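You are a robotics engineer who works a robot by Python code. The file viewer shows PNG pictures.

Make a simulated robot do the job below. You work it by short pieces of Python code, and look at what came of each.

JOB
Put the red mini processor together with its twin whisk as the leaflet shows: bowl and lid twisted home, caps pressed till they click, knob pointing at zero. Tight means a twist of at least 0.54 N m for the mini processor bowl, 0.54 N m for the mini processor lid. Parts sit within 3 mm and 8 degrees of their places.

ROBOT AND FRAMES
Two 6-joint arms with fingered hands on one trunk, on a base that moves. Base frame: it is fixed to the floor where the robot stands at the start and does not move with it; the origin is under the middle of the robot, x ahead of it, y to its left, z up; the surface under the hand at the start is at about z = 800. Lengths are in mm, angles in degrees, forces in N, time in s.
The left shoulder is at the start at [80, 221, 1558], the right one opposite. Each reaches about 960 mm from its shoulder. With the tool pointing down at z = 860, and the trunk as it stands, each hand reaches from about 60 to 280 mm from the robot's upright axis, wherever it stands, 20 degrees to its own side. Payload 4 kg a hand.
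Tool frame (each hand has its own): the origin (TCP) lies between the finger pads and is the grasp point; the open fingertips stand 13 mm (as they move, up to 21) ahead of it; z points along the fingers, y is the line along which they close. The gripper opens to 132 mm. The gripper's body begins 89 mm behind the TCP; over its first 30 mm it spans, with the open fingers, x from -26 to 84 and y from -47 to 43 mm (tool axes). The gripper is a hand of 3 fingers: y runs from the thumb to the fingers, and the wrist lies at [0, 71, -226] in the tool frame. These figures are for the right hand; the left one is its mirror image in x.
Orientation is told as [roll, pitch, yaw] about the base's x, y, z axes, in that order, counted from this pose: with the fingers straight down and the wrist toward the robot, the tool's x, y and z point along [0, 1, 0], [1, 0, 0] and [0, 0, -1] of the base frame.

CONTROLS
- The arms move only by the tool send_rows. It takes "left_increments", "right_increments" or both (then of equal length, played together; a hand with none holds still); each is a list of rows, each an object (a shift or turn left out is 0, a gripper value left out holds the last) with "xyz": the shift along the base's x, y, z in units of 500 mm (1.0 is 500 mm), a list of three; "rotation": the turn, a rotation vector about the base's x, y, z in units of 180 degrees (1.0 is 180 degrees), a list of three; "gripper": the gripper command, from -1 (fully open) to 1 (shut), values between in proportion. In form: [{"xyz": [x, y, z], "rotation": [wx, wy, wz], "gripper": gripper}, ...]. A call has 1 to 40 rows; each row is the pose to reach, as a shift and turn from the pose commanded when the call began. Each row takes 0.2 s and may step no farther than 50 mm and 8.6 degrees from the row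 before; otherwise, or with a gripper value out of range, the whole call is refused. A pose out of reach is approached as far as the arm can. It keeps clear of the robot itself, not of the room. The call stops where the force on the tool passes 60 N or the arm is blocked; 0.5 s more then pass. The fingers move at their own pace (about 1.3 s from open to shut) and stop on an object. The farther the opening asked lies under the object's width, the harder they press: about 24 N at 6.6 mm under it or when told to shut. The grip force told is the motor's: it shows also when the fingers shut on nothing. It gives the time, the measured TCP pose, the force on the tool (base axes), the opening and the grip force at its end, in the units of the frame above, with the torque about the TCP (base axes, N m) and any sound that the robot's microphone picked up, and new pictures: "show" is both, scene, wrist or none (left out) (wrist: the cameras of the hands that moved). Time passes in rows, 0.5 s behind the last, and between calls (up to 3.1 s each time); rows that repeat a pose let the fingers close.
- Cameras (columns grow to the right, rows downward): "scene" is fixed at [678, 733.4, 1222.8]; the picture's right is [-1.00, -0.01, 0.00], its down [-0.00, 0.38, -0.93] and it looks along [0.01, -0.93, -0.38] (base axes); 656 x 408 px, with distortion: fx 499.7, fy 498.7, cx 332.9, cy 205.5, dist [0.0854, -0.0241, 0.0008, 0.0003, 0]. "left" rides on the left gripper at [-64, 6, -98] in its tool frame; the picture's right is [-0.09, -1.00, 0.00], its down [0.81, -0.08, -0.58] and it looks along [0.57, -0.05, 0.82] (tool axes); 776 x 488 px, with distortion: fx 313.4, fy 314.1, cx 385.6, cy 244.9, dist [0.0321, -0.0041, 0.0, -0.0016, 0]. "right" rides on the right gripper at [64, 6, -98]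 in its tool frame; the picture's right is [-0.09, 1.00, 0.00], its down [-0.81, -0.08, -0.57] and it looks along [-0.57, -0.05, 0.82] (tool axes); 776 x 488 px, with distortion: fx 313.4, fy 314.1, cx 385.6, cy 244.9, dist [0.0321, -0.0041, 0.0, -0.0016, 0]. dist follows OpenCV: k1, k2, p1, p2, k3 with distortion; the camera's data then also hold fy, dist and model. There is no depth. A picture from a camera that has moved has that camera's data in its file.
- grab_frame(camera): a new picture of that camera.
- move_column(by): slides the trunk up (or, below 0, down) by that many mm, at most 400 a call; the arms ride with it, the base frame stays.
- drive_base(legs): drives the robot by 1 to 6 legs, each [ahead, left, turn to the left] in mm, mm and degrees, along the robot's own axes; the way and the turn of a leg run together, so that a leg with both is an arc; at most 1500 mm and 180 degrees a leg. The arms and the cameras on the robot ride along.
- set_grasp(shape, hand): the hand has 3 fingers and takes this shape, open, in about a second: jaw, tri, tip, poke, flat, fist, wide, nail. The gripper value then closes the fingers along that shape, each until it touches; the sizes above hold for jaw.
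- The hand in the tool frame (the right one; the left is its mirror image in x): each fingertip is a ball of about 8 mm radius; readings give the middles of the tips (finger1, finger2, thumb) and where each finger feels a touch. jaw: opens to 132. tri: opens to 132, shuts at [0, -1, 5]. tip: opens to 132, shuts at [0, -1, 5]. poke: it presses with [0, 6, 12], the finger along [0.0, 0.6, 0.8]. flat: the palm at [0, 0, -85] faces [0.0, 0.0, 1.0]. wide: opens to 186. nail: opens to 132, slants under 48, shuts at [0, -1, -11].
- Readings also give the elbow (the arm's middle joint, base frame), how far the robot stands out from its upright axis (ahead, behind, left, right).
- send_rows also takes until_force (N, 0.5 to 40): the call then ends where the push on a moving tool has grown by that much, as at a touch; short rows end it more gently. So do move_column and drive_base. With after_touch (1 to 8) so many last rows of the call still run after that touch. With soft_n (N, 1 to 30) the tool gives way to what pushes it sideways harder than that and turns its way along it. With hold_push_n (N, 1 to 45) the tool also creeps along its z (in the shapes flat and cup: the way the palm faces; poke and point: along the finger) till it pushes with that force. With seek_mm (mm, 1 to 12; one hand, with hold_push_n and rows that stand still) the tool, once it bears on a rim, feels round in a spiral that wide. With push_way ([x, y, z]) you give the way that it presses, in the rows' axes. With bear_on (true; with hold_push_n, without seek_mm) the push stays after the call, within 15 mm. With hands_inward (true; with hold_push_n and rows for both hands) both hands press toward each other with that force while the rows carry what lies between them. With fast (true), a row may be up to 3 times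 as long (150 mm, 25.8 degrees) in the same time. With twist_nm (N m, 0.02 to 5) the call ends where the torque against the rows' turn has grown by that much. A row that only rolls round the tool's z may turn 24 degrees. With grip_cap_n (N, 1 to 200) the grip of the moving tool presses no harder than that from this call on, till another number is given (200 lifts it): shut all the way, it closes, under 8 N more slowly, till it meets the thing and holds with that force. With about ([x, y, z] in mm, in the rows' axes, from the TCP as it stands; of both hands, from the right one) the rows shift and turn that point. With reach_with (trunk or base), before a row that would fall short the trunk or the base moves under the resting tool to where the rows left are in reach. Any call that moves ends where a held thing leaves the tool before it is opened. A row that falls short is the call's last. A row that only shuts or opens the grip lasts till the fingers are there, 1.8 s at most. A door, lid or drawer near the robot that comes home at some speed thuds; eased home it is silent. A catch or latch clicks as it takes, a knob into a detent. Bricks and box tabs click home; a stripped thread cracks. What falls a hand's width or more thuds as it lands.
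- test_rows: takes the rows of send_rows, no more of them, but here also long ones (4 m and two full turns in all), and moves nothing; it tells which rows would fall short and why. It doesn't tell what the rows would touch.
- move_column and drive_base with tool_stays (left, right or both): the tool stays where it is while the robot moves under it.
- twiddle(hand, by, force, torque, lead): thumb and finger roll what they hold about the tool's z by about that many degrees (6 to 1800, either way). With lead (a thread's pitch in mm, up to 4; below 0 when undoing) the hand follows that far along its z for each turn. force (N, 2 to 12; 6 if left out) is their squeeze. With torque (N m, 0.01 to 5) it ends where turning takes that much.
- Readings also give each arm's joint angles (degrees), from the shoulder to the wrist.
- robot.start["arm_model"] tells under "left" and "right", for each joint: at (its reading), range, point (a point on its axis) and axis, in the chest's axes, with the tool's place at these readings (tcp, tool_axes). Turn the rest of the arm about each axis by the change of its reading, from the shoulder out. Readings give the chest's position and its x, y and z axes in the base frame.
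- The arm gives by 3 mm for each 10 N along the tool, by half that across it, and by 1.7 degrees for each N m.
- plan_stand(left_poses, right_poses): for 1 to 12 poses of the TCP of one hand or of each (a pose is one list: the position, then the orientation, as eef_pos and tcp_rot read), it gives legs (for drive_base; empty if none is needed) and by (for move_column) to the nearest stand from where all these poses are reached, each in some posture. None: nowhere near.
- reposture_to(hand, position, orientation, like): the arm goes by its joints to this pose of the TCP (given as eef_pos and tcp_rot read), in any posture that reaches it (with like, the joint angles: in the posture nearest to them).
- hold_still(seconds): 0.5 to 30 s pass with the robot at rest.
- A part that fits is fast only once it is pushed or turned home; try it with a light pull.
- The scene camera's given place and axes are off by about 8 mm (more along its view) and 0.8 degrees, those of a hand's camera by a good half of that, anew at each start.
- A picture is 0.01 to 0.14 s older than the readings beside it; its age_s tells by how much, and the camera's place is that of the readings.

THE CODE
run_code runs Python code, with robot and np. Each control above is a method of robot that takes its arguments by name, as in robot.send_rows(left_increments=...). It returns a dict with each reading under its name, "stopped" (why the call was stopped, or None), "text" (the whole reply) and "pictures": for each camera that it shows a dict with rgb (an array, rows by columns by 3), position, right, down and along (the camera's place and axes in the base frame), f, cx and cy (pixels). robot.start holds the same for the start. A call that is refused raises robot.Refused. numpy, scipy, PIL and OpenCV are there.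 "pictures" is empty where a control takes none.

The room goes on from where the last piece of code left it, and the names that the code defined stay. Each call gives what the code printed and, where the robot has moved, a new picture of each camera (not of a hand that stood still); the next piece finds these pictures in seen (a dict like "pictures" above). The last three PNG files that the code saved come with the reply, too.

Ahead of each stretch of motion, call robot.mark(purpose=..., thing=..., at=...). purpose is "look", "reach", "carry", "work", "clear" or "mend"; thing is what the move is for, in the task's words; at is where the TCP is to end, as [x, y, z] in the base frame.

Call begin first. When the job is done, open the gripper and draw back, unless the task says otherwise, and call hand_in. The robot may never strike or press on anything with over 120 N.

Request:
begin()

```text
The code runs in /workdir/runs/start0.
time_s: 0.0
left_eef_pos: [623.1, 98.7, 986.5]
left_tcp_rot: [0.1, 0.1, 0.0]
left_ft_force: [0.3, 0.7, 0.0]
left_torque: [-0.03, 0.0, -0.03]
left_width: 131.7
left_grasp_force: 0.1
left_shape: jaw
left_fingertips: [[-11.8, 73.7, 5.0], [12.8, 74.0, 4.6], [0.0, -74.8, 4.7]]
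left_joint angles: [-11.3, 46.5, 0.0, 30.3, 8.0, -116.0, 12.3]
left_elbow: [373.5, 162.9, 1330.3]
right_eef_pos: [599.5, -221.5, 942.2]
right_tcp_rot: [0.0, 0.1, 0.0]
right_ft_force: [-0.7, -0.2, -0.4]
right_torque: [-0.01, -0.04, -0.02]
right_width: 132.0
right_grasp_force: 0.0
right_shape: jaw
right_fingertips: [[12.1, 73.7, 4.7], [-11.5, 74.1, 4.9], [-0.1, -74.9, 4.2]]
right_joint angles: [0.0, 38.7, 0.0, 37.4, 0.0, -116.0, 0.0]
right_elbow: [343.8, -217.9, 1292.3]
trunk travel left (down, up): [-811.0, 29.0]
robot x, y, heading: [6.2, -1.0, -0.1]
stands out: [755.0, 290.0, 305.0, 293.0]
chest position: [6.0, -0.1, 1559.7]
chest axes: [[1.0, 0.0, -0.0037], [0.0, 1.0, 0.0004], [0.0037, -0.0004, 1.0]]
at 0 s; pictures: scene, right, left
```

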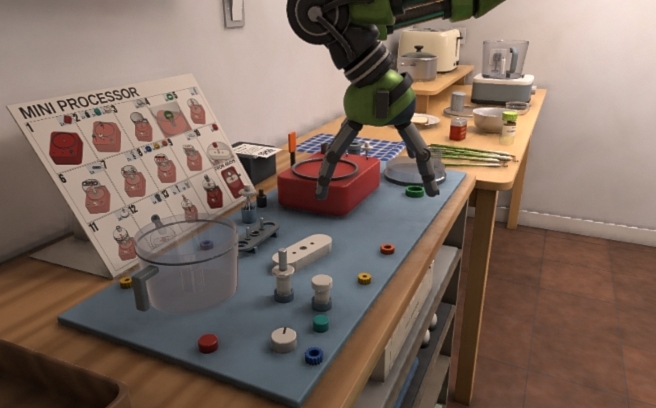

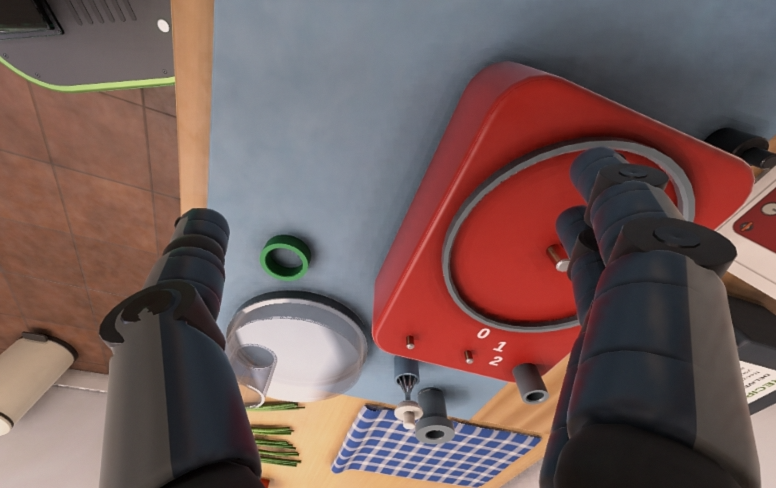

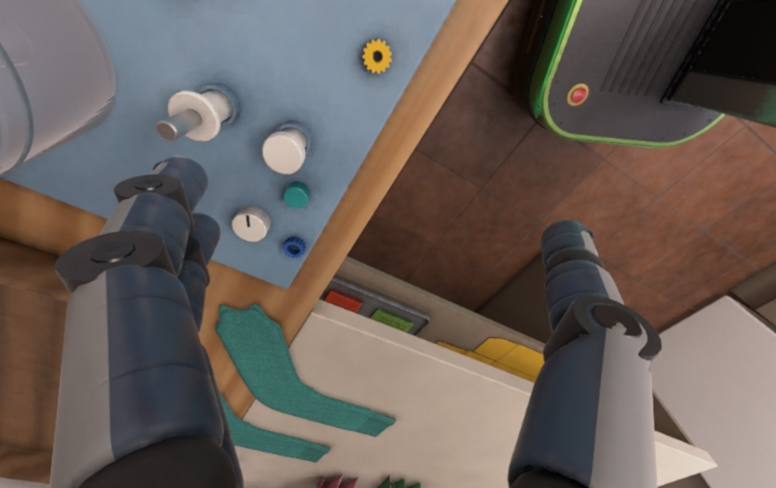

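```python
import numpy as np, cv2, os, json
from PIL import Image
print(os.getcwd())
print(robot.start.keys())
P=robot.start['pictures']
for k,v in P.items():
    print(k,{a:b for a,b in v.items() if a!='rgb'})
def save(img,name,box=None,s=1):
    im=Image.fromarray(np.asarray(img).astype(np.uint8))
    if box: im=im.crop(box)
    if s!=1: im=im.resize((int(im.width*s),int(im.height*s)),Image.LANCZOS)
    im.save(name)
sc=P['scene']['rgb']
save(sc,'leaf.png',(0,60,270,290),5)
save(sc,'mat.png',(50,120,480,408),3.5)
print(robot.start['arm_model'])
```

```text
/workdir/runs/start0
dict_keys(['stopped', 'text', 'time_s', 'left_eef_pos', 'left_tcp_rot', 'left_ft_force', 'left_torque', 'left_width', 'left_grasp_force', 'left_shape', 'left_fingertips', 'left_joint angles', 'left_elbow', 'right_eef_pos', 'right_tcp_rot', 'right_ft_force', 'right_torque', 'right_width', 'right_grasp_force', 'right_shape', 'right_fingertips', 'right_joint angles', 'right_elbow', 'trunk travel left (down, up)', 'robot x, y, heading', 'stands out', 'chest position', 'chest axes', 'pictures', 'arm_model'])
scene {'position': array([ 678. ,  733.4, 1222.8]), 'right': array([-0.9999, -0.0128,  0.    ]), 'down': array([-0.0048,  0.3752, -0.9269]), 'along': array([ 0.0119, -0.9268, -0.3753]), 'f': 499.7, 'cx': 332.9, 'cy': 205.5, 'fy': 498.7, 'dist': array([ 0.0854, -0.0241,  0.0008,  0.0003,  0.    ]), 'model': 'radial', 'age_s': 0.029}
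right {'position': array([ 606. , -157.4, 1040.4]), 'right': array([ 9.956e-01, -9.350e-02, -8.000e-04]), 'down': array([-0.0761, -0.8151,  0.5744]), 'along': array([-0.0543, -0.5718, -0.8187]), 'f': 313.4, 'cx': 385.6, 'cy': 244.9, 'fy': 314.1, 'dist': array([ 0.0321, -0.0041,  0.    , -0.0016,  0.    ]), 'model': 'radial', 'age_s': 0.036}
left {'position': array([ 630.6,   33.9, 1082.9]), 'right': array([-0.9959, -0.0907,  0.002 ]), 'down': array([-0.073 ,  0.8146,  0.5754]), 'along': array([-0.0539,  0.5728, -0.8179]), 'f': 313.4, 'cx': 385.6, 'cy': 244.9, 'fy': 314.1, 'dist': array([ 0.0321, -0.0041,  0.    , -0.0016,  0.    ]), 'model': 'radial', 'age_s': 0.03}
{'left': {'at': [-11.31, 46.53, 0.0, 30.34, 8.03, -116.02, 12.26], 'range': [[-107.0, 107.0], [-66.0, 124.0], [0.0, 0.0], [2.0, 147.0], [-164.0, 164.0], [-115.0, 115.0], [-172.0, 172.0]], 'point': [[73.9, 221.4, 103.9], [74.2, 221.4, 0.3], [154.6, 205.3, -76.7], [367.6, 162.8, -229.0], [463.8, 143.6, -290.4], [686.1, 99.1, -342.4], [641.4, 99.1, -396.3]], 'axis': [[-0.0037, 0.0004, 1.0], [-0.1961, -0.9806, -0.0004], [0.0, 0.0, 0.0], [-0.1961, -0.9806, -0.0004], [-0.9558, 0.191, 0.2235], [-0.1635, -0.9771, 0.1358], [0.6389, 0.0, 0.7693]], 'slides': [False, False, False, False, False, False, False], 'tcp': [616.6, 99.1, -568.4], 'tool_axes': [[0.0002, 1.0, -0.0001], [1.0, -0.0002, 0.005], [0.005, -0.0001, -1.0]]}, 'right': {'at': [0.0, 38.72, 0.0, 37.4, 0.0, -115.98, 0.0], 'range': [[-107.0, 107.0], [-66.0, 124.0], [0.0, 0.0], [2.0, 147.0], [-164.0, 164.0], [-115.0, 115.0], [-172.0, 172.0]], 'point': [[73.8, -220.2, 104.1], [74.2, -220.3, 0.5], [144.9, -220.3, -87.0], [339.4, -220.4, -267.4], [436.8, -220.4, -330.1], [662.7, -220.4, -385.1], [618.1, -220.4, -439.0]], 'axis': [[0.0037, -0.0004, -1.0], [0.0, -1.0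, 0.0004], [0.0, 0.0, 0.0], [0.0, -1.0, 0.0004], [0.9717, -0.0001, -0.2363], [0.0, -1.0, 0.0004], [-0.6381, -0.0003, -0.77]], 'slides': [False, False, False, False, False, False, False], 'tcp': [593.4, -220.5, -611.1], 'tool_axes': [[0.0, 1.0, -0.0004], [1.0, 0.0, 0.0062], [0.0062, -0.0004, -1.0]]}}
at 0 s; pictures: leaf.png, mat.png
```

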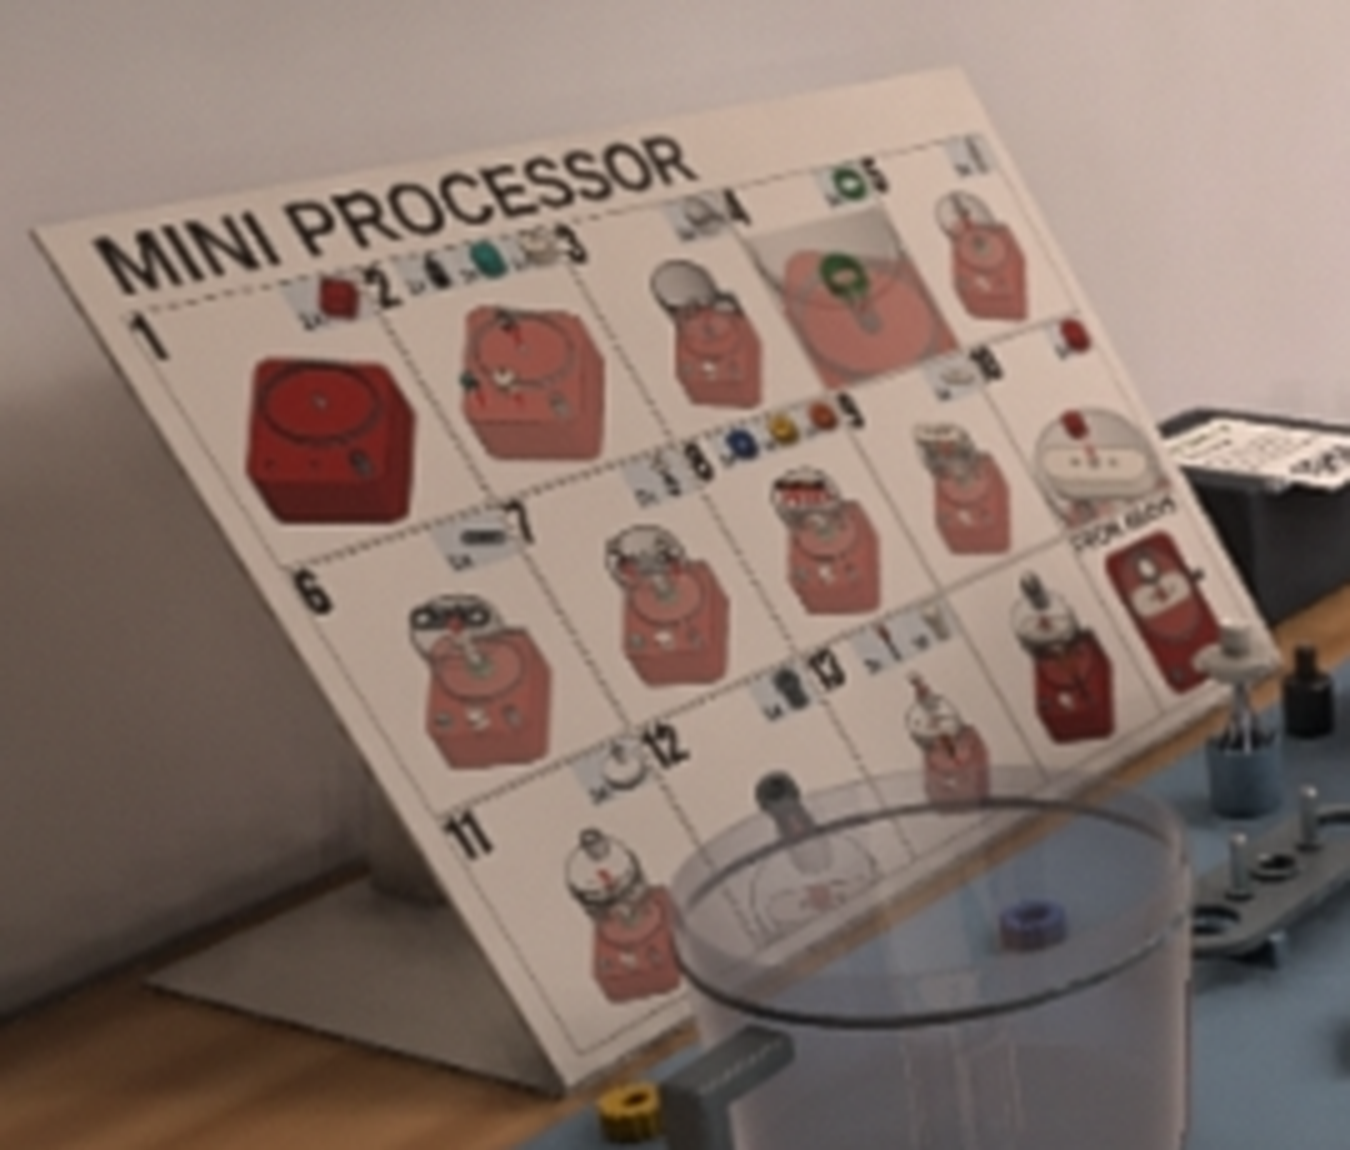

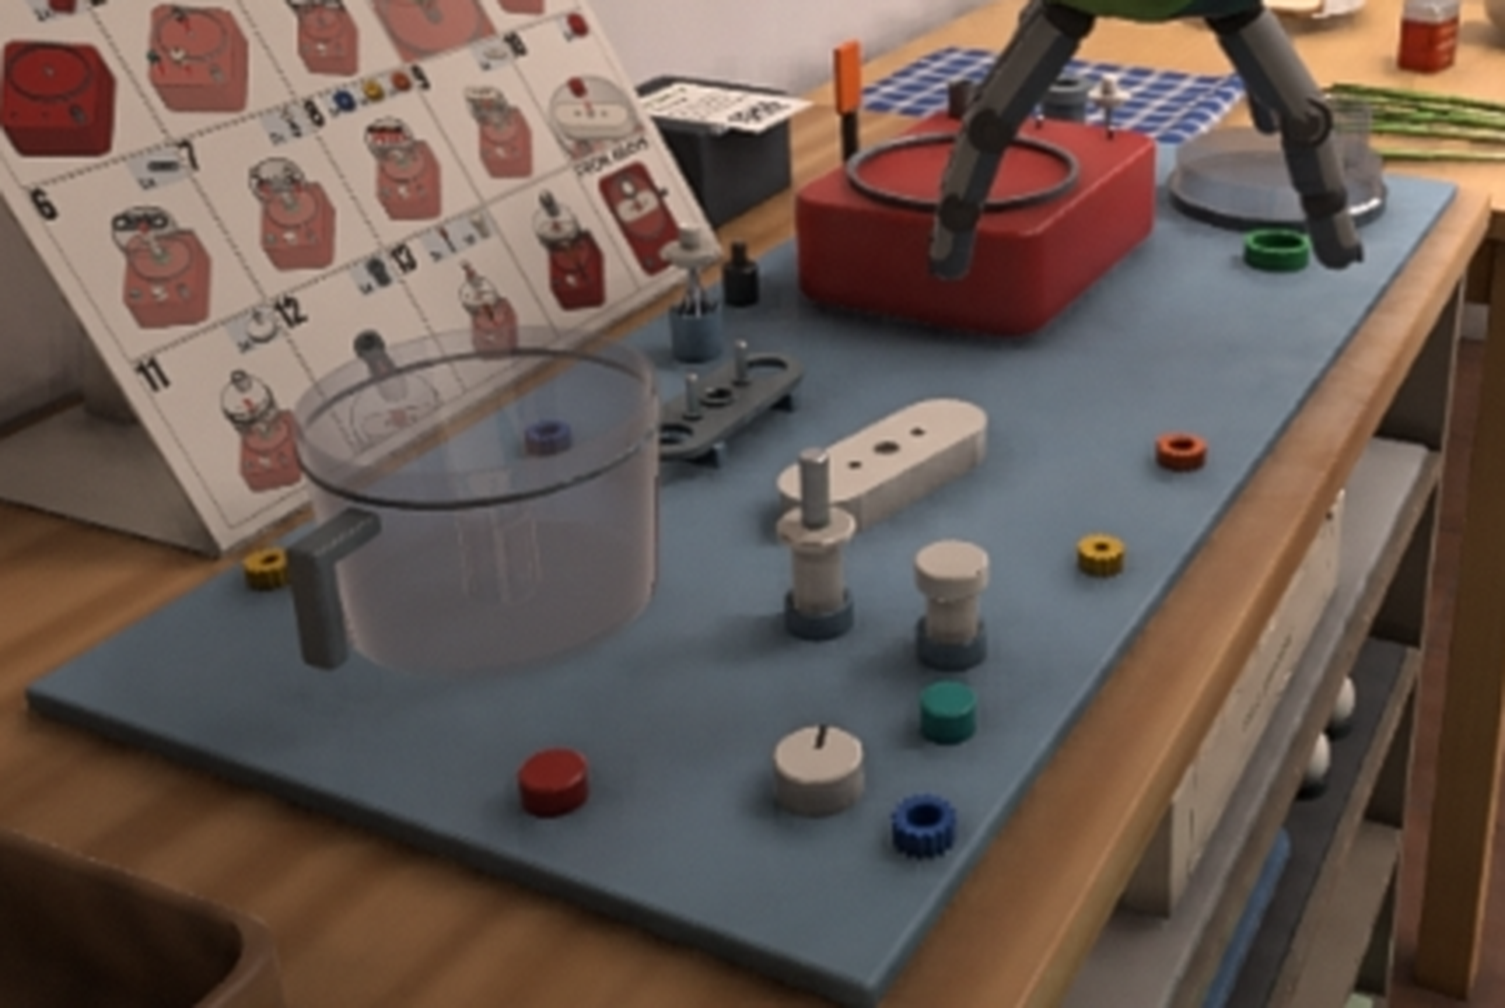

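```python
from scipy.spatial.transform import Rotation as Rot
from scipy.optimize import least_squares
np.set_printoptions(precision=1,suppress=True,linewidth=160)
R0=np.array([[0,1,0],[1,0,0],[0,0,-1.]]).T
def rpy2R(r): return Rot.from_euler('xyz',r,degrees=True).as_matrix()@R0
def R2rpy(R): return Rot.from_matrix(R@R0.T).as_euler('xyz',degrees=True)
def camK(c): return np.array([[c['f'],0,c['cx']],[0,c.get('fy',c['f']),c['cy']],[0,0,1.]])
def camR(c):
    M=np.array([c['right'],c['down'],c['along']],float).T
    u,s,vt=np.linalg.svd(M); return u@vt
def ray(c,uv):
    p=cv2.undistortPoints(np.array(uv,float).reshape(-1,1,2),camK(c),np.array(c['dist'],float)).reshape(-1,2)
    d=np.c_[p,np.ones(len(p))]@camR(c).T
    d/=np.linalg.norm(d,axis=1)[:,None]
    return d[0] if np.ndim(uv)==1 else d
def bp(c,uv,z):
    d=np.atleast_2d(ray(c,uv)); o=np.array(c['position'],float)
    p=o+d*((z-o[2])/d[:,2])[:,None]
    return p[0] if np.ndim(uv)==1 else p
def proj(c,X):
    X=np.array(X,float); Y=(np.atleast_2d(X)-c['position'])@camR(c)
    x=Y[:,0]/Y[:,2]; y=Y[:,1]/Y[:,2]; k1,k2,p1,p2,k3=c['dist']
    r2=x*x+y*y; f=1+k1*r2+k2*r2**2+k3*r2**3
    xd=x*f+2*p1*x*y+p2*(r2+2*x*x); yd=y*f+p1*(r2+2*y*y)+2*p2*x*y
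    uv=np.c_[xd*c['f']+c['cx'],yd*c.get('fy',c['f'])+c['cy']]
    return uv[0] if X.ndim==1 else uv
def tri(obs):
    A=np.zeros((3,3));b=np.zeros(3)
    for c,uv in obs:
        d=ray(c,uv);M=np.eye(3)-np.outer(d,d);A+=M;b+=M@np.array(c['position'])
    X=np.linalg.solve(A,b)
    return X,[np.linalg.norm(proj(c,X)-uv).round(1) for c,uv in obs]
S0,Rt0,Lf0=P['scene'],P['right'],P['left']
def m2s(u,v): return (50+u/3.5,120+v/3.5)
pts={'mat FL':(m2s(878,992),800),'mat BL':(m2s(28,692),800),'mat FR':(m2s(1455,183),800),
'red cap':(m2s(553,768),812),'knob':(m2s(818,755),815),'blue1':(m2s(924,815),808),'teal':(m2s(948,698),812),'pusher':(m2s(951,650),802),'spindle':(m2s(818,620),802),'yellow1':(m2s(1101,547),808),'orange':(m2s(1181,445),808),'yellow2':(m2s(268,560),808),'blue2':(m2s(548,430),808),'bowl':(m2s(500,595),800),'cover':(m2s(886,447),815),'carrier':(m2s(718,395),812),'whisk1':(m2s(696,350),800),'coupling':(m2s(741,298),800),'green':(m2s(1277,240),808),'lid':(m2s(1277,190),800),'base corner':(m2s(1025,335),800),'base c2':(m2s(802,305),800),'base c3':(m2s(1152,228),800),'leaf BL':((113,279),795)}
for k,(uv,z) in pts.items(): print(k,bp(S0,uv,z))
print('tri')
print('yellow1',tri([(S0,m2s(1101,547)),(Lf0,(377,56))]))
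print('knob',tri([(S0,m2s(818,755)),(Lf0,(250,225))]))
print('teal',tri([(S0,m2s(948,698)),(Lf0,(296,196))]))
print('blue1',tri([(S0,m2s(924,815)),(Lf0,(293,247))]))
print('pusher top',tri([(S0,m2s(951,556)),(Lf0,(284,152))]))
print('spindle top',tri([(S0,m2s(815,456)),(Lf0,(167,130))]))
print('green',tri([(S0,m2s(1277,240)),(Rt0,(285,259))]))
print('shaft',tri([(S0,m2s(1109,78)),(Rt0,(410,418))]))
save(Rt0['rgb'],'r.png',(200,40,776,488),2.5)
save(Lf0['rgb'],'l.png',(0,0,450,300),3)
save(S0['rgb'],'s.png',(220,110,470,240),6)
```

```text
mat FL [720.  287.1 800. ]
mat BL [1078.   120.9  800. ]
mat FR [ 338.7 -553.1  800. ]
red cap [848.5 188.6 812. ]
knob [749.8 184.7 815. ]
blue1 [708.8 210.  808. ]
teal [702.4 143.7 812. ]
pusher [702.9  94.5 802. ]
spindle [762.2  71.7 802. ]
yellow1 [635.4  17.2 808. ]
orange [588.7 -88.8 808. ]
yellow2 [1016.9   30.8  808. ]
blue2 [ 923.5 -102.9  808. ]
bowl [908.1  48.3 800. ]
cover [741.8 -70.6 815. ]
carrier [ 838.9 -138.7  812. ]
whisk1 [ 866.7 -227.4  800. ]
coupling [ 851.9 -311.   800. ]
green [ 495.2 -402.5  808. ]
lid [ 476.3 -535.3  800. ]
base corner [ 669.3 -252.6  800. ]
base c2 [ 811.4 -299.5  800. ]
base c3 [ 577.3 -448.5  800. ]
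leaf BL [1050.8    5.4  795. ]
tri
yellow1 (array([635.8,  53.6, 829. ]), [np.float64(1.1), np.float64(2.5)])
knob (array([745.9, 201.9, 827. ]), [np.float64(1.5), np.float64(2.2)])
teal (array([699.9, 166.7, 827.6]), [np.float64(1.2), np.float64(1.8)])
blue1 (array([707.4, 227.7, 821.9]), [np.float64(0.3), np.float64(0.4)])
pusher top (array([698.8, 115.9, 859.6]), [np.float64(2.1), np.float64(4.5)])
spindle top (array([754.7,  97.1, 893.9]), [np.float64(2.3), np.float64(7.2)])
green (array([ 512.4, -300.3,  844.9]), [np.float64(0.4), np.float64(1.2)])
shaft (array([ 607.6, -401.1,  921.5]), [np.float64(2.6), np.float64(8.3)])
at 0 s; pictures: r.png, l.png, s.png
```

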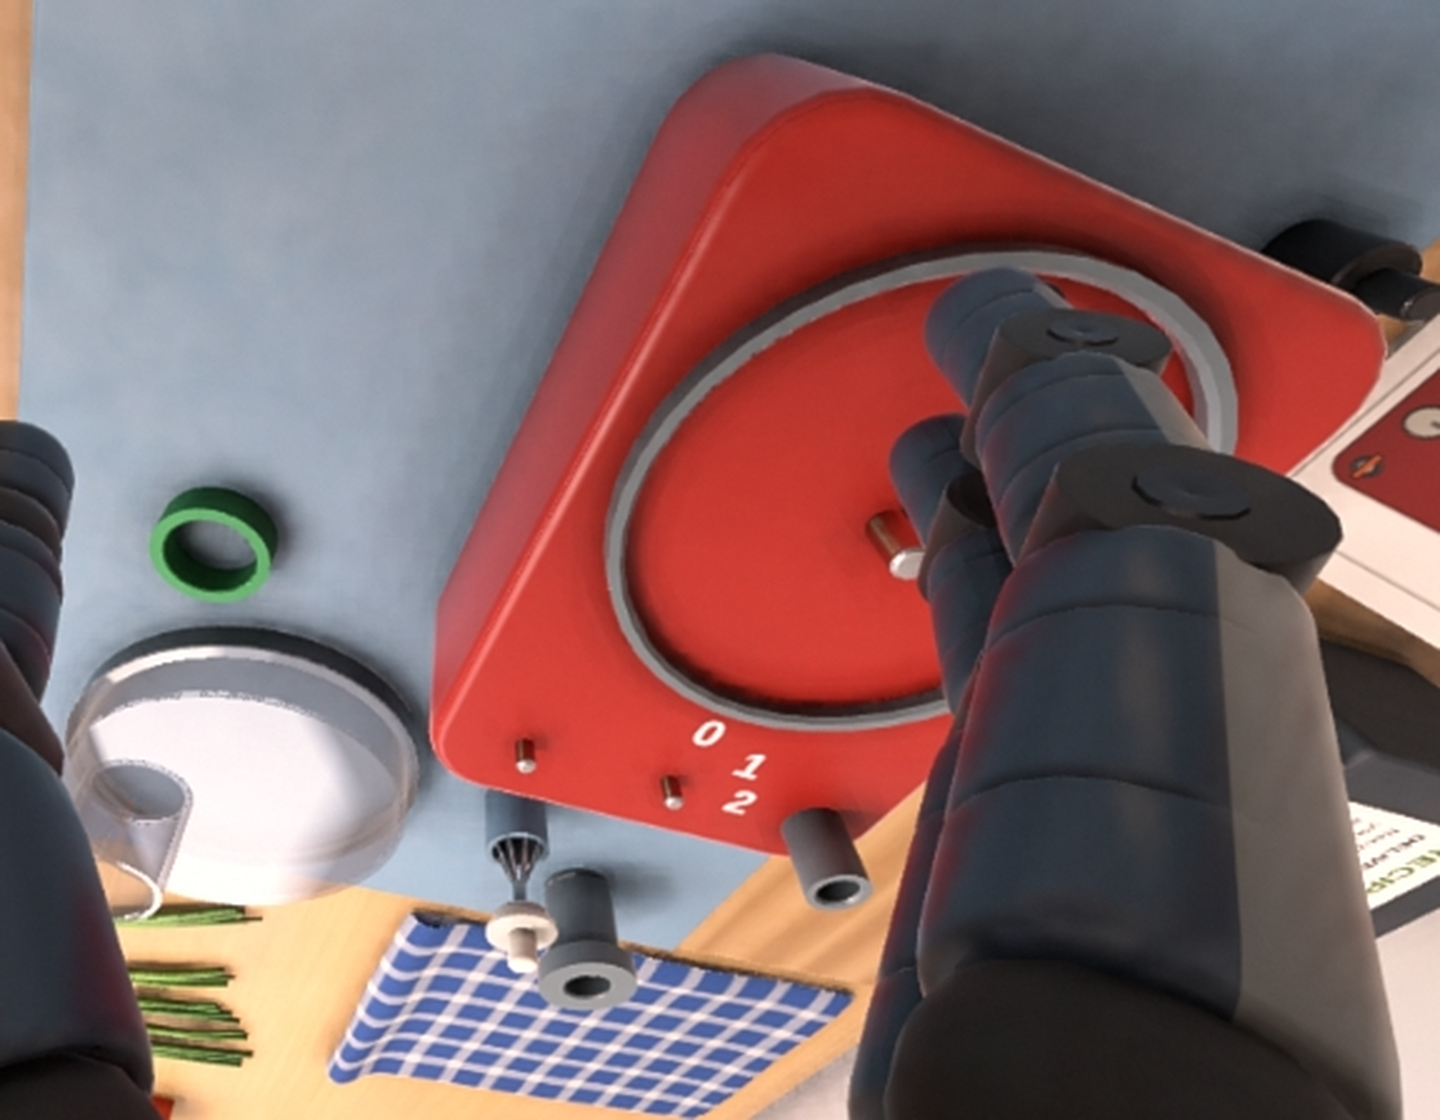

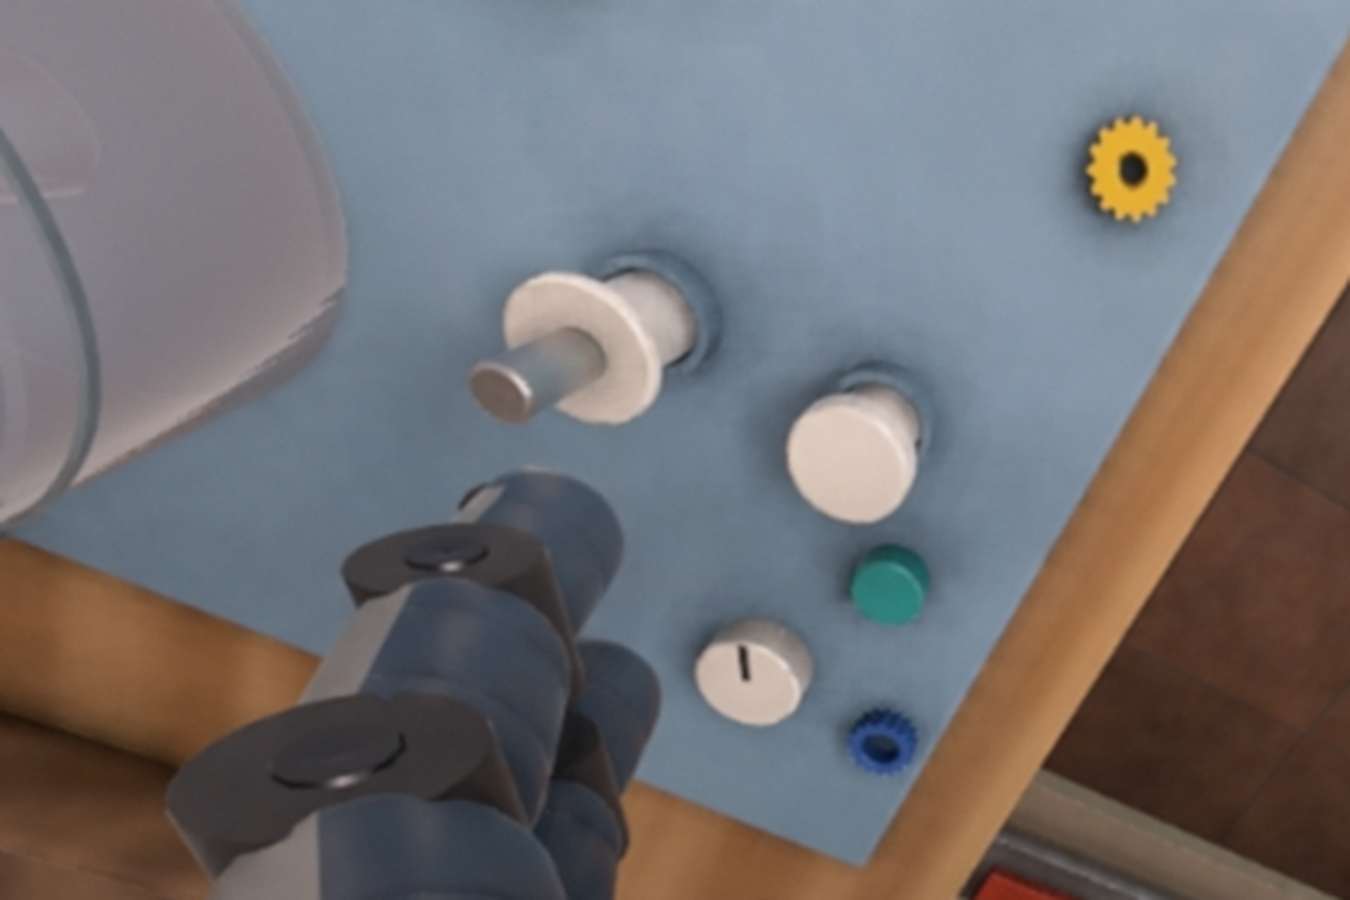

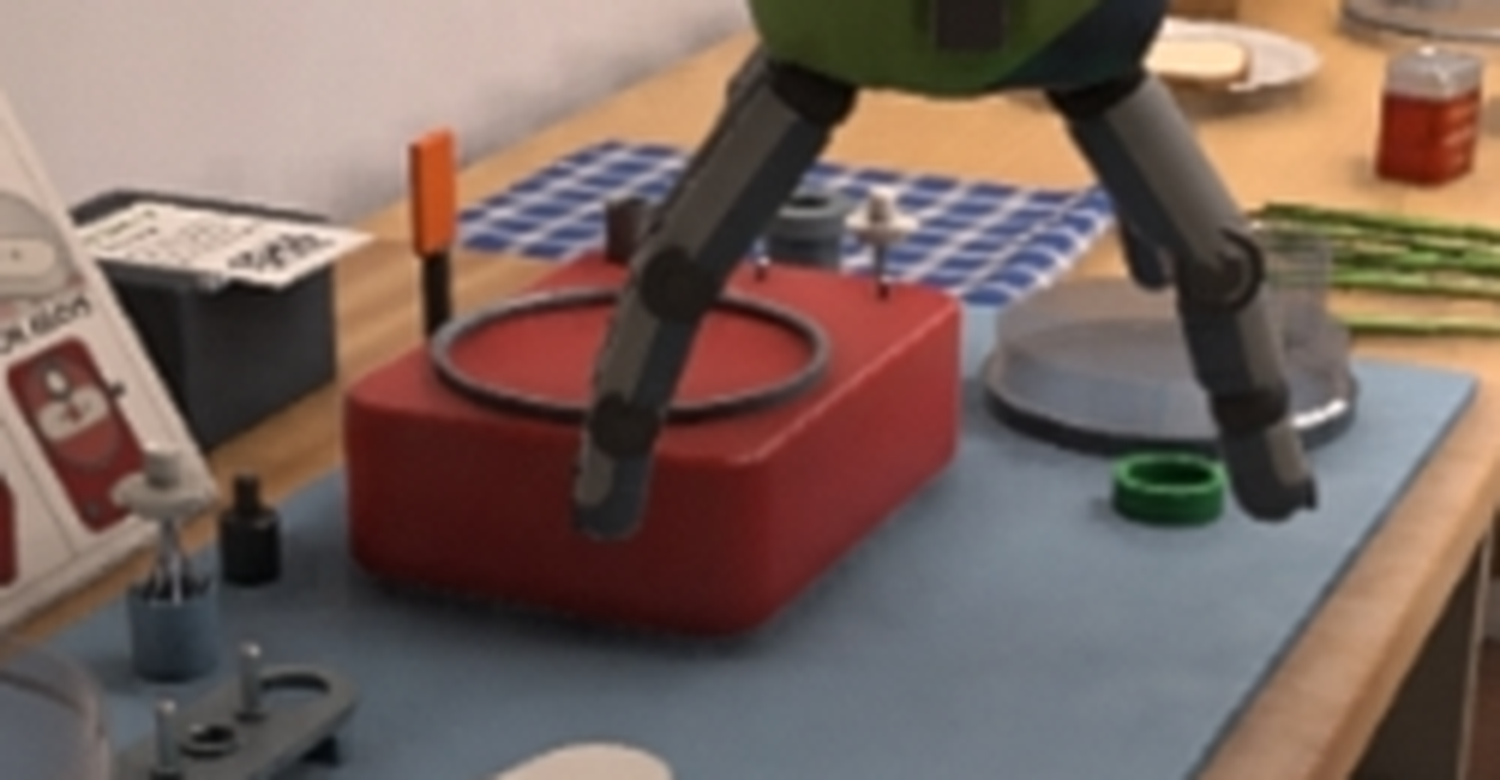

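```python
AM=robot.start['arm_model']
IDX=[0,1,3,4,5,6]
def _rot(ax,deg):
    a=np.radians(deg);x,y,z=ax;K=np.array([[0,-z,y],[z,0,-x],[-y,x,0]]);return np.eye(3)+np.sin(a)*K+(1-np.cos(a))*K@K
_M={}
for h in ('left','right'):
    m=AM[h];_M[h]=dict(at=np.array(m['at'])[IDX],rng=np.array(m['range'])[IDX],pt=np.array(m['point'])[IDX],ax=np.array([np.array(m['axis'][i])/np.linalg.norm(m['axis'][i]) for i in IDX]),tcp=np.array(m['tcp']),R=np.array(m['tool_axes']).T)
def fk(h,q,full=False):
    m=_M[h];R=np.eye(3);t=np.zeros(3);ps=[];axs=[]
    for i in range(6):
        ps.append(R@m['pt'][i]+t);axs.append(R@m['ax'][i])
        Ri=_rot(m['ax'][i],q[i]-m['at'][i]);ti=m['pt'][i]-Ri@m['pt'][i]
        t=R@ti+t;R=R@Ri
    if full: return R@m['tcp']+t,R@m['R'],np.array(ps),np.array(axs)
    return R@m['tcp']+t,R@m['R']
def ik(h,p,R,q0,n=60):
    q=np.array(q0,float).copy();m=_M[h];lo=m['rng'][:,0].copy();hi=m['rng'][:,1].copy();lo[4]=-116.1;hi[4]=116.1;lo[2]=14
    for it in range(n):
        pp,RR,ps,axs=fk(h,q,True)
        e=np.r_[p-pp,200*Rot.from_matrix(R@RR.T).as_rotvec()]
        if np.linalg.norm(e)<0.2:break
        J=np.r_[np.cross(axs,pp-ps).T,200*axs.T]
        dq=np.degrees(np.linalg.solve(J.T@J+100*np.eye(6),J.T@e));dq*=min(1,20/np.abs(dq).max())
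        q=np.clip(q+dq,lo,hi)
    return q,np.linalg.norm(e)
def margin(h,q):
    r=_M[h]['rng'].copy();r[2,0]=12
    return np.min(np.minimum(q-r[:,0],r[:,1]-q))
seeds=[[0,40,50,a,b,c] for a,b,c in [(0,-100,0),(50,-80,90),(-50,-80,-90),(50,-80,-90),(-50,-80,90),(0,-40,160),(0,-40,-160)]]
def ikall(h,p,R):
    out=[]
    for s in seeds:
        q,e=ik(h,p,R,s)
        if e<1 and not any(np.abs(q-o).max()<3 for o in out): out.append(q)
    return out
import time;t0=time.time()
for dz in (-700,-560,-450):
  print('dz',dz)
  for (x,y) in [(450,-220),(600,-220),(750,-220),(600,0),(750,0)]:
    s=''
    for yaw in range(-180,180,30):
        o=ikall('right',np.array([x,y,dz]),rpy2R([0,0,yaw]))
        s+=' %4d:%3s'%(yaw,'%d'%max(margin('right',q) for q in o) if o else '-')
    print(x,y,s)
print(time.time()-t0)
```

```text
dz -700
450 -220  -180:  - -150: 41 -120: 45  -90: 26  -60: 11  -30:  2    0: -1   30:  2   60: 11   90: 26  120: 45  150: 42
600 -220  -180:  - -150: 43 -120: 36  -90: 18  -60:  -  -30:  -    0:  -   30:  -   60:  -   90: 18  120: 36  150: 43
750 -220  -180:  - -150:  - -120:  -  -90:  -  -60:  -  -30:  -    0:  -   30:  -   60:  -   90:  -  120:  -  150:  -
600 0  -180: 31 -150:  7 -120: 27  -90:  -  -60:  -  -30:  -    0:  -   30:  -   60:  -   90:  -  120:  -  150: 18
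750 0  -180:  - -150:  - -120:  -  -90:  -  -60:  -  -30:  -    0:  -   30:  -   60:  -   90:  -  120:  -  150:  -
dz -560
450 -220  -180:  - -150: 29 -120: 27  -90:  8  -60:  -  -30:  -    0:  -   30:  -   60:  -   90:  8  120: 26  150: 29
600 -220  -180:  - -150: 29 -120: 33  -90: 16  -60:  1  -30:  -    0:  -   30:  -   60:  1   90: 16  120: 32  150: 29
750 -220  -180:  - -150: 27 -120:  -  -90:  -  -60:  -  -30:  -    0:  -   30:  -   60:  -   90:  -  120:  -  150: 27
600 0  -180: 21 -150:  1 -120: 38  -90: 32  -60: 17  -30:  6    0:  3   30:  -   60:  3   90: 10  120: 24  150: 40
750 0  -180:  - -150:  - -120:  -  -90:  -  -60:  -  -30:  -    0:  -   30:  -   60:  -   90:  -  120:  -  150:  -
dz -450
450 -220  -180:  - -150: 19 -120: 12  -90:  -  -60:  -  -30:  -    0:  -   30:  -   60:  -   90:  -  120: 11  150: 19
600 -220  -180:  - -150: 22 -120: 19  -90:  3  -60:  -  -30:  -    0:  -   30:  -   60:  -   90:  3  120: 19  150: 22
750 -220  -180:  - -150: 27 -120: 34  -90: 13  -60:  -  -30:  -    0:  -   30:  -   60:  -   90: 14  120: 34  150: 27
600 0  -180: 16 -150:  - -120: 30  -90: 18  -60:  3  -30:  -    0:  -   30:  -   60:  -   90:  -  120: 10  150: 25
750 0  -180: 15 -150:  7 -120: 29  -90:  -  -60:  -  -30:  -    0:  -   30:  -   60:  -   90:  -  120:  -  150: 26
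11.897439002990723
at 0 s; pictures: none, as the robot has not moved
```

```python
zm=812
FL,BL,FR=[bp(S0,pts[k][0],zm) for k in ('mat FL','mat BL','mat FR')]
print(FL,BL,FR,np.degrees(np.arctan2(*(BL-FL)[1::-1])),np.degrees(np.arctan2(*(FL-FR)[1::-1]))-90)
print('left cam mat corner',bp(Lf0,(288,288),zm),bp(Lf0,(453,0),zm),'right cam edge',bp(Rt0,(214,0),zm),bp(Rt0,(208,200),zm))
print(tri([(S0,pts['mat FL'][0]),(Lf0,(288,288))]))
print('table edge',bp(Lf0,(505,0),800),bp(Lf0,(285,340),800),bp(Rt0,(171,0),800),bp(Rt0,(180,200),800))
TH=-24.5
U=np.array([np.cos(np.radians(TH)),np.sin(np.radians(TH)),0]);V=np.array([-U[1],U[0],0]);Z=np.array([0,0,1.])
def uv_(p): return np.array([p@U,p@V,p[2]])
for k,(uv,z) in pts.items(): print(k,uv_(bp(S0,uv,z+12)))
for z in (100,200,300): print('robot base',z,bp(Lf0,(533,100),z),bp(Lf0,(580,0),z),bp(Rt0,(120,88),z),bp(Rt0,(40,85),z))
# leaflet
def leafpts(x):
    o=np.array([x[0],x[1],805.]);yaw,tilt,w,h=x[2:]
    u=np.array([np.cos(yaw),np.sin(yaw),0]);v=np.array([-u[1],u[0],0]);up=u*np.sin(tilt)+Z*np.cos(tilt)
    return np.array([o,o+up*h,o+up*h-v*w,o-v*w])
obs=np.array([(113,279),(6.5,105.5),(192,73.5),(258,193)])
r=least_squares(lambda x:(proj(S0,leafpts(x))-obs).ravel(),[1040,20,-.4,.6,400,300]);print(r.x,np.degrees(r.x[2:4]),r.fun);LP=leafpts(r.x);print(LP,[uv_(p) for p in LP])
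```

```text
[718.8 299.8 812. ] [1066.6  138.3  812. ] [ 348.3 -516.6  812. ] -24.907995813027057 -24.407640009119774
left cam mat corner [720.2 294.7 812. ] [585.5  18.8 812. ] right cam edge [ 510.2 -139.7  812. ] [ 453.5 -260.1  812. ]
(array([720. , 296.9, 809.6]), [np.float64(0.9), np.float64(0.9)])
table edge [547.1  15.  800. ] [736.4 404.9 800. ] [ 480.  -136.9  800. ] [ 422.5 -263.5  800. ]
mat FL [529.8 570.9 812. ]
mat BL [913.2 568.2 812. ]
mat FR [ 531.2 -325.7  812. ]
red cap [682.7 535.9 824. ]
knob [597.1 492.8 827. ]
blue1 [550.8 498.5 820. ]
teal [571.8 437.4 824. ]
pusher [592.2 393.8 814. ]
spindle [653.9 397.5 814. ]
yellow1 [563.6 298.6 820. ]
orange [565. 186. 820.]
yellow2 [895.2 464.2 820. ]
blue2 [866.5 308.4 820. ]
bowl [792.3 435.5 812. ]
cover [692.7 264.2 827. ]
carrier [806.1 242.9 824. ]
whisk1 [866.8 175.1 812. ]
coupling [887.4  95.3 812. ]
green [ 608.7 -128.8  820. ]
lid [ 645.7 -254.4  812. ]
base corner [702.4  73.3 812. ]
base c2 [846.9  89.  812. ]
base c3 [ 700. -137.  812.]
leaf BL [936. 455. 807.]
robot base 100 [189.6 178.7 100. ] [158.5 -46.  100. ] [-111.  -242.3  100. ] [-310.5 -220.4  100. ]
robot base 200 [234.4 164.  200. ] [206.5 -37.9 200. ] [ -34.8 -233.3  200. ] [-213.1 -213.7  200. ]
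robot base 300 [279.3 149.3 300. ] [254.5 -29.8 300. ] [  41.5 -224.2  300. ] [-115.6 -207.   300. ]
[1041.9   21.6   -0.4    0.5  430.3  306.5] [-23.4  29.8] [ 0.4 -0.3 -0.4 -0.   0.6  0.1 -0.5  0.3]
[[1041.9   21.6  805. ]
 [1181.6  -39.  1071. ]
 [1010.4 -433.8 1071. ]
 [ 870.6 -373.2  805. ]] [array([939.1, 451.7, 805. ]), array([1091.4,  454.5, 1071. ]), array([1099.3,   24.2, 1071. ]), array([947. ,  21.4, 805. ])]
at 0 s; pictures: none, as the robot has not moved
```

```python
def survey(su,sv,cz,lst):
    for h,name,p in lst:
        s=''
        for a in (60,75,90,105,120,135,150,165,180,195,210,240,270):
            yaw=a if h=='right' else -a
            pc=np.array([p[0]-su,p[1]-sv,p[2]-cz]);R=rpy2R([0,0,yaw])
            best=None
            for sd in ([0,40,60,50,-70,90],[0,40,60,-50,-70,-90],[0,40,60,-50,-70,90],[0,40,60,50,-70,-90]):
                q,e=ik(h,pc,R,sd,25)
                if e<1: best=max(best or -9,margin(h,q))
            s+=' %3s'%('%d'%best if best is not None else '-')
        print('%5s %-9s'%(h,name),s)
lst=[('left','yellow2',(895,464,820)),('left','blue1',(551,498,820)),('left','orange',(565,186,820)),('left','whisk1',(867,175,870)),('left','axis lo',(775,10,880)),('left','axis hi',(775,10,1080)),('left','teal pin',(715,-115,880)),('right','coupling',(887,95,830)),('right','axis lo',(775,10,880)),('right','axis hi',(775,10,1080)),('right','green',(609,-129,820)),('right','lid',(645,-254,830)),('right','orange',(565,186,820))]
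print(' '*15,' '.join('%3d'%a for a in (60,75,90,105,120,135,150,165,180,195,210,240,270)))
for st in [(180,70,1330),(180,70,1420)]:
    print(st);survey(*st,lst)
```

```text
60  75  90 105 120 135 150 165 180 195 210 240 270
(180, 70, 1330)
 left yellow2      -   -  21  32  39  30  11   -  12  30  39  21   -
 left blue1        4  13  22  26  21   4   -  15  25  25  16   -   -
 left orange       -   -   -   -   7  17  22  20  15   -   6  21  12
 left whisk1       0   3   9  16  23  30  36  20   4   -  13  33  19
 left axis lo      -   -   -   2   9  17  25  31  22   6   -  25  23
 left axis hi      -   -   -   -   -  -1   4   9  12   2   -  11   3
 left teal pin     -   -   -   0   6  13  20  28  34  20   4  12  31
right coupling     -   -   -   -   -  21  31  38  20   0   3  37  18
right axis lo      -   -   -   3  11  19  26  24   9   -   5  28  13
right axis hi      -   -   -   -   -   -   3   6   3   -   0   4   -
right green        -   -   0   8  17  26  24  14   -   6  23  21   3
right lid          -   1  10  19  27  25   9   -   9  25  27  10   -
right orange       -   -   -   -   -   4  12  21  29  27  11   6  32
(180, 70, 1420)
 left yellow2      -   -   -   -   4  20  17   -  18  19   4   -   -
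 left blue1       15  25  35  39  27   6   -  20  38  38  28   9   -
 left orange       -   -   1   9  19  29  36  34  19   -   9  35  24
 left whisk1       -   -  10  26  35  42  43  26   6   -  17  45  31
 left axis lo      -   7   9  14  21  28  36  43  27   9   -  31  34
 left axis hi      -   -   -   -   0   6  12  18  16   3   -  19  11
 left teal pin     -   -   -   2  19  25  32  39  42  26   7  16  43
right coupling     -   -   -   -   -   -   -   -  16   3   7   -   -
right axis lo      -   0   6  14  22  30  38  30  13   -   8  40  24
right axis hi      -   -   -   -   0   7  13  17   6   -   2  14   2
right green        -   2  10  19  29  39  37  18   -   9  29  34  14
right lid          4  12  22  31  40  31  12   -  12  31  40  22   4
right orange       -   -   -   0   7  15  24  33  42  34  16   9  44
at 0 s; pictures: none, as the robot has not moved
```

```python
from scipy.spatial.transform import Slerp
import pickle
ST={'r':robot.start}
PICS=[]   # all pictures with the hand pose they were taken at
def cur(h):
    r=ST['r'];return np.array(r[h+'_eef_pos'],float),rpy2R(r[h+'_tcp_rot'])
def curq(h): return np.array(ST['r'][h+'_joint angles'])[IDX]
def chest():
    r=ST['r'];return np.array(r['chest position'],float),np.array(r['chest axes'],float).T
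def keep(cam,pic,tag=''):
    d=dict(pic);d['cam']=cam;d['tag']=tag;d['id']=len(PICS)
    if cam!='scene': d['hp'],d['hR']=cur(cam);d['tips']=ST['r'].get(cam+'_fingertips')
    PICS.append(d);return d
for k in ('scene','right','left'): keep(k,P[k],'start')
def upd(r,tag=''):
    m=dict(ST['r']);m.update(r);ST['r']=m
    for k,pic in (r.get('pictures') or {}).items():
        d=keep(k,pic,tag);print('  pic',d['id'],k,tag)
    return r
def snap(cam,tag=''):
    r=robot.grab_frame(camera=cam);m=dict(ST['r']);m.update(r);ST['r']=m
    d=keep(cam,r['pictures'][cam],tag);print('  pic',d['id'],cam,tag);return d
def rep(h=None):
    r=ST['r']
    for hh in ([h] if h else ['left','right']):
        print(hh,'p',r[hh+'_eef_pos'],'rpy',r[hh+'_tcp_rot'],'F',r[hh+'_ft_force'],'T',r[hh+'_torque'],'w',r[hh+'_width'],'g',r[hh+'_grasp_force'],'q',r[hh+'_joint angles'])
    print('t',r['time_s'],'stopped',r['stopped'],'chest z',r['chest position'][2])
def torows(h,poses,grips=None):
    p0,Rr=cur(h);rows=[]
    for i,(p,R) in enumerate(poses):
        row={'xyz':[float(x) for x in (np.array(p)-p0)/500],'rotation':[float(x) for x in Rot.from_matrix(R@Rr.T).as_rotvec()/np.pi]}
        if grips is not None and grips[i] is not None: row['gripper']=float(np.clip(grips[i],-1,1))
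        rows.append(row)
    return rows
def resample(dense,vmax=38,wmax=7.5,n=None,ease=True):
    ps=np.array([d[0] for d in dense]);Rs=Rot.from_matrix(np.array([d[1] for d in dense]))
    c=np.maximum(np.linalg.norm(np.diff(ps,axis=0),axis=1)/vmax,np.degrees((Rs[1:]*Rs[:-1].inv()).magnitude())/wmax)+1e-7
    s=np.r_[0,np.cumsum(c)];L=s[-1]
    if n is None: n=int(np.ceil(L+(2.2 if ease else 0)))
    n=max(n,1)
    w=np.ones(n)
    if ease and n>=3:
        w=np.minimum(1,np.minimum((np.arange(n)+1)/2.0,(n-np.arange(n))/3.2))
    t=np.minimum(np.cumsum(w)/w.sum()*L,L)
    sl=Slerp(s,Rs)
    return [(np.array([np.interp(x,s,ps[:,k]) for k in range(3)]),sl(x).as_matrix()) for x in t]
def jdense(h,p1,R1,seed,N=40):
    cp,cR=chest();q0=curq(h);q1,e=ik(h,cR.T@(p1-cp),cR.T@R1,seed);assert e<1,e
    p0,Rr=cur(h);out=[]
    f0=fk(h,q0);off=p0-(cR@f0[0]+cp);offR=Rot.from_matrix(Rr@(cR@f0[1]).T).as_rotvec()
    for t in np.linspace(0,1,N):
        p,R=fk(h,q0+(q1-q0)*t);out.append((cR@p+cp+off*(1-t),Rot.from_rotvec(offR*(1-t)).as_matrix()@cR@R))
    return out,q1
def W(u,v,z): return U*u+V*v+Z*z
dR,qR=jdense('right',np.array([500,-190,1170.]),rpy2R([0,0,135]),[0,40,60,50,-70,90])
dL,qL=jdense('left',np.array([500,190,1170.]),rpy2R([0,0,-135]),[0,40,60,-50,-70,-90])
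print(qR,qL)
pr=resample(dR);pl=resample(dL,n=None);print(len(pr),len(pl))
n=max(len(pr),len(pl));pr=resample(dR,n=n);pl=resample(dL,n=n)
for a,b in list(zip(pr,pl))[::2]: print(a[0],R2rpy(a[1]),b[0],R2rpy(b[1]))
print(robot.test_rows(left_increments=torows('left',pl),right_increments=torows('right',pr))['text'])
```

```text
Traceback (most recent call last):
  File "code6", line 56, in <module>
    dR,qR=jdense('right',np.array([500,-190,1170.]),rpy2R([0,0,135]),[0,40,60,50,-70,90])
          ~~~~~~^^^^^^^^^^^^^^^^^^^^^^^^^^^^^^^^^^^^^^^^^^^^^^^^^^^^^^^^^^^^^^^^^^^^^^^^^
  File "code6", line 49, in jdense
    cp,cR=chest();q0=curq(h);q1,e=ik(h,cR.T@(p1-cp),cR.T@R1,seed);assert e<1,e
                                                                         ^^^
AssertionError: 179.32685415416333
at 0 s; pictures: none, as the robot has not moved
```

```python
cp,cR=chest()
for h,p,y in [('right',[500,-190,1170.],135),('right',[560,-220,1130.],135),('left',[560,220,1130.],-135),('right',[560,-220,1130.],-135)]:
    print(h,p,y,ikall(h,cR.T@(np.array(p)-cp),cR.T@rpy2R([0,0,y])))
```

```text
right [500, -190, 1170.0] 135 [array([ -12.3,    9.3,  122.5,  -34. , -104.6, -139.6])]
right [560, -220, 1130.0] 135 [array([  -6.7,   13.4,  109.1,  -30.4,  -94.3, -138.4])]
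left [560, 220, 1130.0] -135 [array([  -6.8,   13.4,  109.1,  -30.4,  -94.4, -138.4])]
right [560, -220, 1130.0] -135 [array([  6.6,  13.4, 109.1,  30.4, -94.3, 138.5])]
at 0 s; pictures: none, as the robot has not moved
```

```python
SEED=[0,20,95,-30,-85,-135]
dR,qR=jdense('right',np.array([540,-220,1150.]),rpy2R([0,0,130]),SEED)
dL,qL=jdense('left',np.array([540,220,1150.]),rpy2R([0,0,-130]),SEED)
print(qR,qL)
pr=resample(dR);pl=resample(dL,n=None);print(len(pr),len(pl))
n=max(len(pr),len(pl));pr=resample(dR,n=n);pl=resample(dL,n=n)
for a,b in list(zip(pr,pl))[::2]: print(a[0],R2rpy(a[1]),b[0],R2rpy(b[1]))
print(robot.test_rows(left_increments=torows('left',pl),right_increments=torows('right',pr))['text'])
```

```text
[  -7.5   12.8  113.7  -33.4 -100.3 -136.5] [  -7.6   12.9  113.6  -33.5 -100.3 -136.4]
21 22
[ 604.9 -218.1  944.4] [ 1.2 -1.4  2.8] [628.6  97.  987.2] [-1.4 -1.5 -2.7]
[ 622.6 -204.4  956. ] [ 4.7 -7.6 14.1] [647.   90.9 993.1] [ -5.7  -8.4 -13.6]
[ 634.  -191.3  971.5] [  6.1 -13.4  26.1] [ 658.6   86.6 1003.5] [ -7.6 -15.1 -25.3]
[ 638.8 -180.1  989.6] [  5.4 -18.2  39. ] [ 663.    85.3 1017.1] [ -7.  -20.8 -38.2]
[ 637.3 -171.6 1009.4] [  3.1 -21.4  52.9] [ 660.3   87.9 1032.6] [ -4.1 -24.7 -52.4]
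[ 630.  -167.  1030.2] [ -0.2 -22.4  67.3] [ 651.1   95.5 1049. ] [  0.2 -26.1 -67.5]
[ 618.  -167.1 1051.6] [ -3.4 -21.1  81.8] [ 636.4  108.7 1065.9] [  4.4 -24.5 -82.6]
[ 602.  -172.4 1073.8] [ -5.6 -17.7  95.5] [ 617.1  128.1 1083.7] [  7.2 -20.3 -96.7]
[ 583.1 -183.4 1097.3] [ -5.9 -12.5 108.2] [ 594.   153.9 1103. ] [   7.6  -14.1 -109.2]
[ 561.8 -199.9 1123. ] [ -4.   -6.2 119.8] [ 567.7  185.6 1125.2] [   5.    -6.9 -120.4]
[ 543.8 -216.4 1145.3] [ -0.8  -1.  128.3] [ 544.8  214.  1145.6] [   1.    -1.1 -128.4]
every row is in reach
left fingertips at the last pose, as now bent (base frame): [[481.0, 171.0, 1145.0], [500.0, 156.0, 1145.0], [586.0, 278.0, 1146.0]]
right fingertips at the last pose, as now bent (base frame): [[482.0, -170.0, 1147.0], [501.0, -155.0, 1147.0], [587.0, -277.0, 1148.0]]
at 0 s; pictures: scene
```

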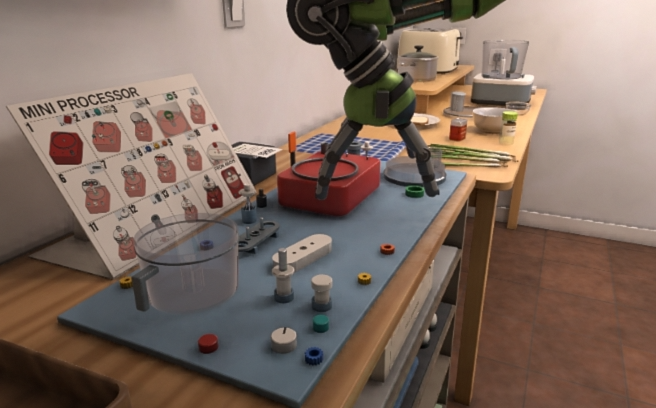

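```python
robot.mark(purpose='reach',thing='mini processor parts',at=[540,-220,1150])
r=upd(robot.send_rows(left_increments=torows('left',pl),right_increments=torows('right',pr),show='both'),'raised');rep()
tgt=W(175,70,0);print(tgt)
```

```text
pic 3 scene raised
  pic 4 right raised
  pic 5 left raised
left p [539.3, 222.1, 1151.6] rpy [0.0, 0.0, -130.0] F [-0.2, -0.1, 0.4] T [0.0, 0.01, 0.03] w 131.7 g 0.1 q [-7.4, 12.4, 0.0, 114.8, -33.3, -100.6, -136.9]
right p [538.9, -219.3, 1150.9] rpy [0.1, 0.0, 129.8] F [0.3, 0.2, -0.3] T [0.03, 0.0, 0.03] w 132.0 g 0.1 q [-7.9, 12.7, 0.0, 114.6, -33.9, -101.1, -136.6]
t 5.8 stopped None chest z 1558.1
[188.3  -8.9   0. ]
at 6 s; pictures: scene, right, left
```

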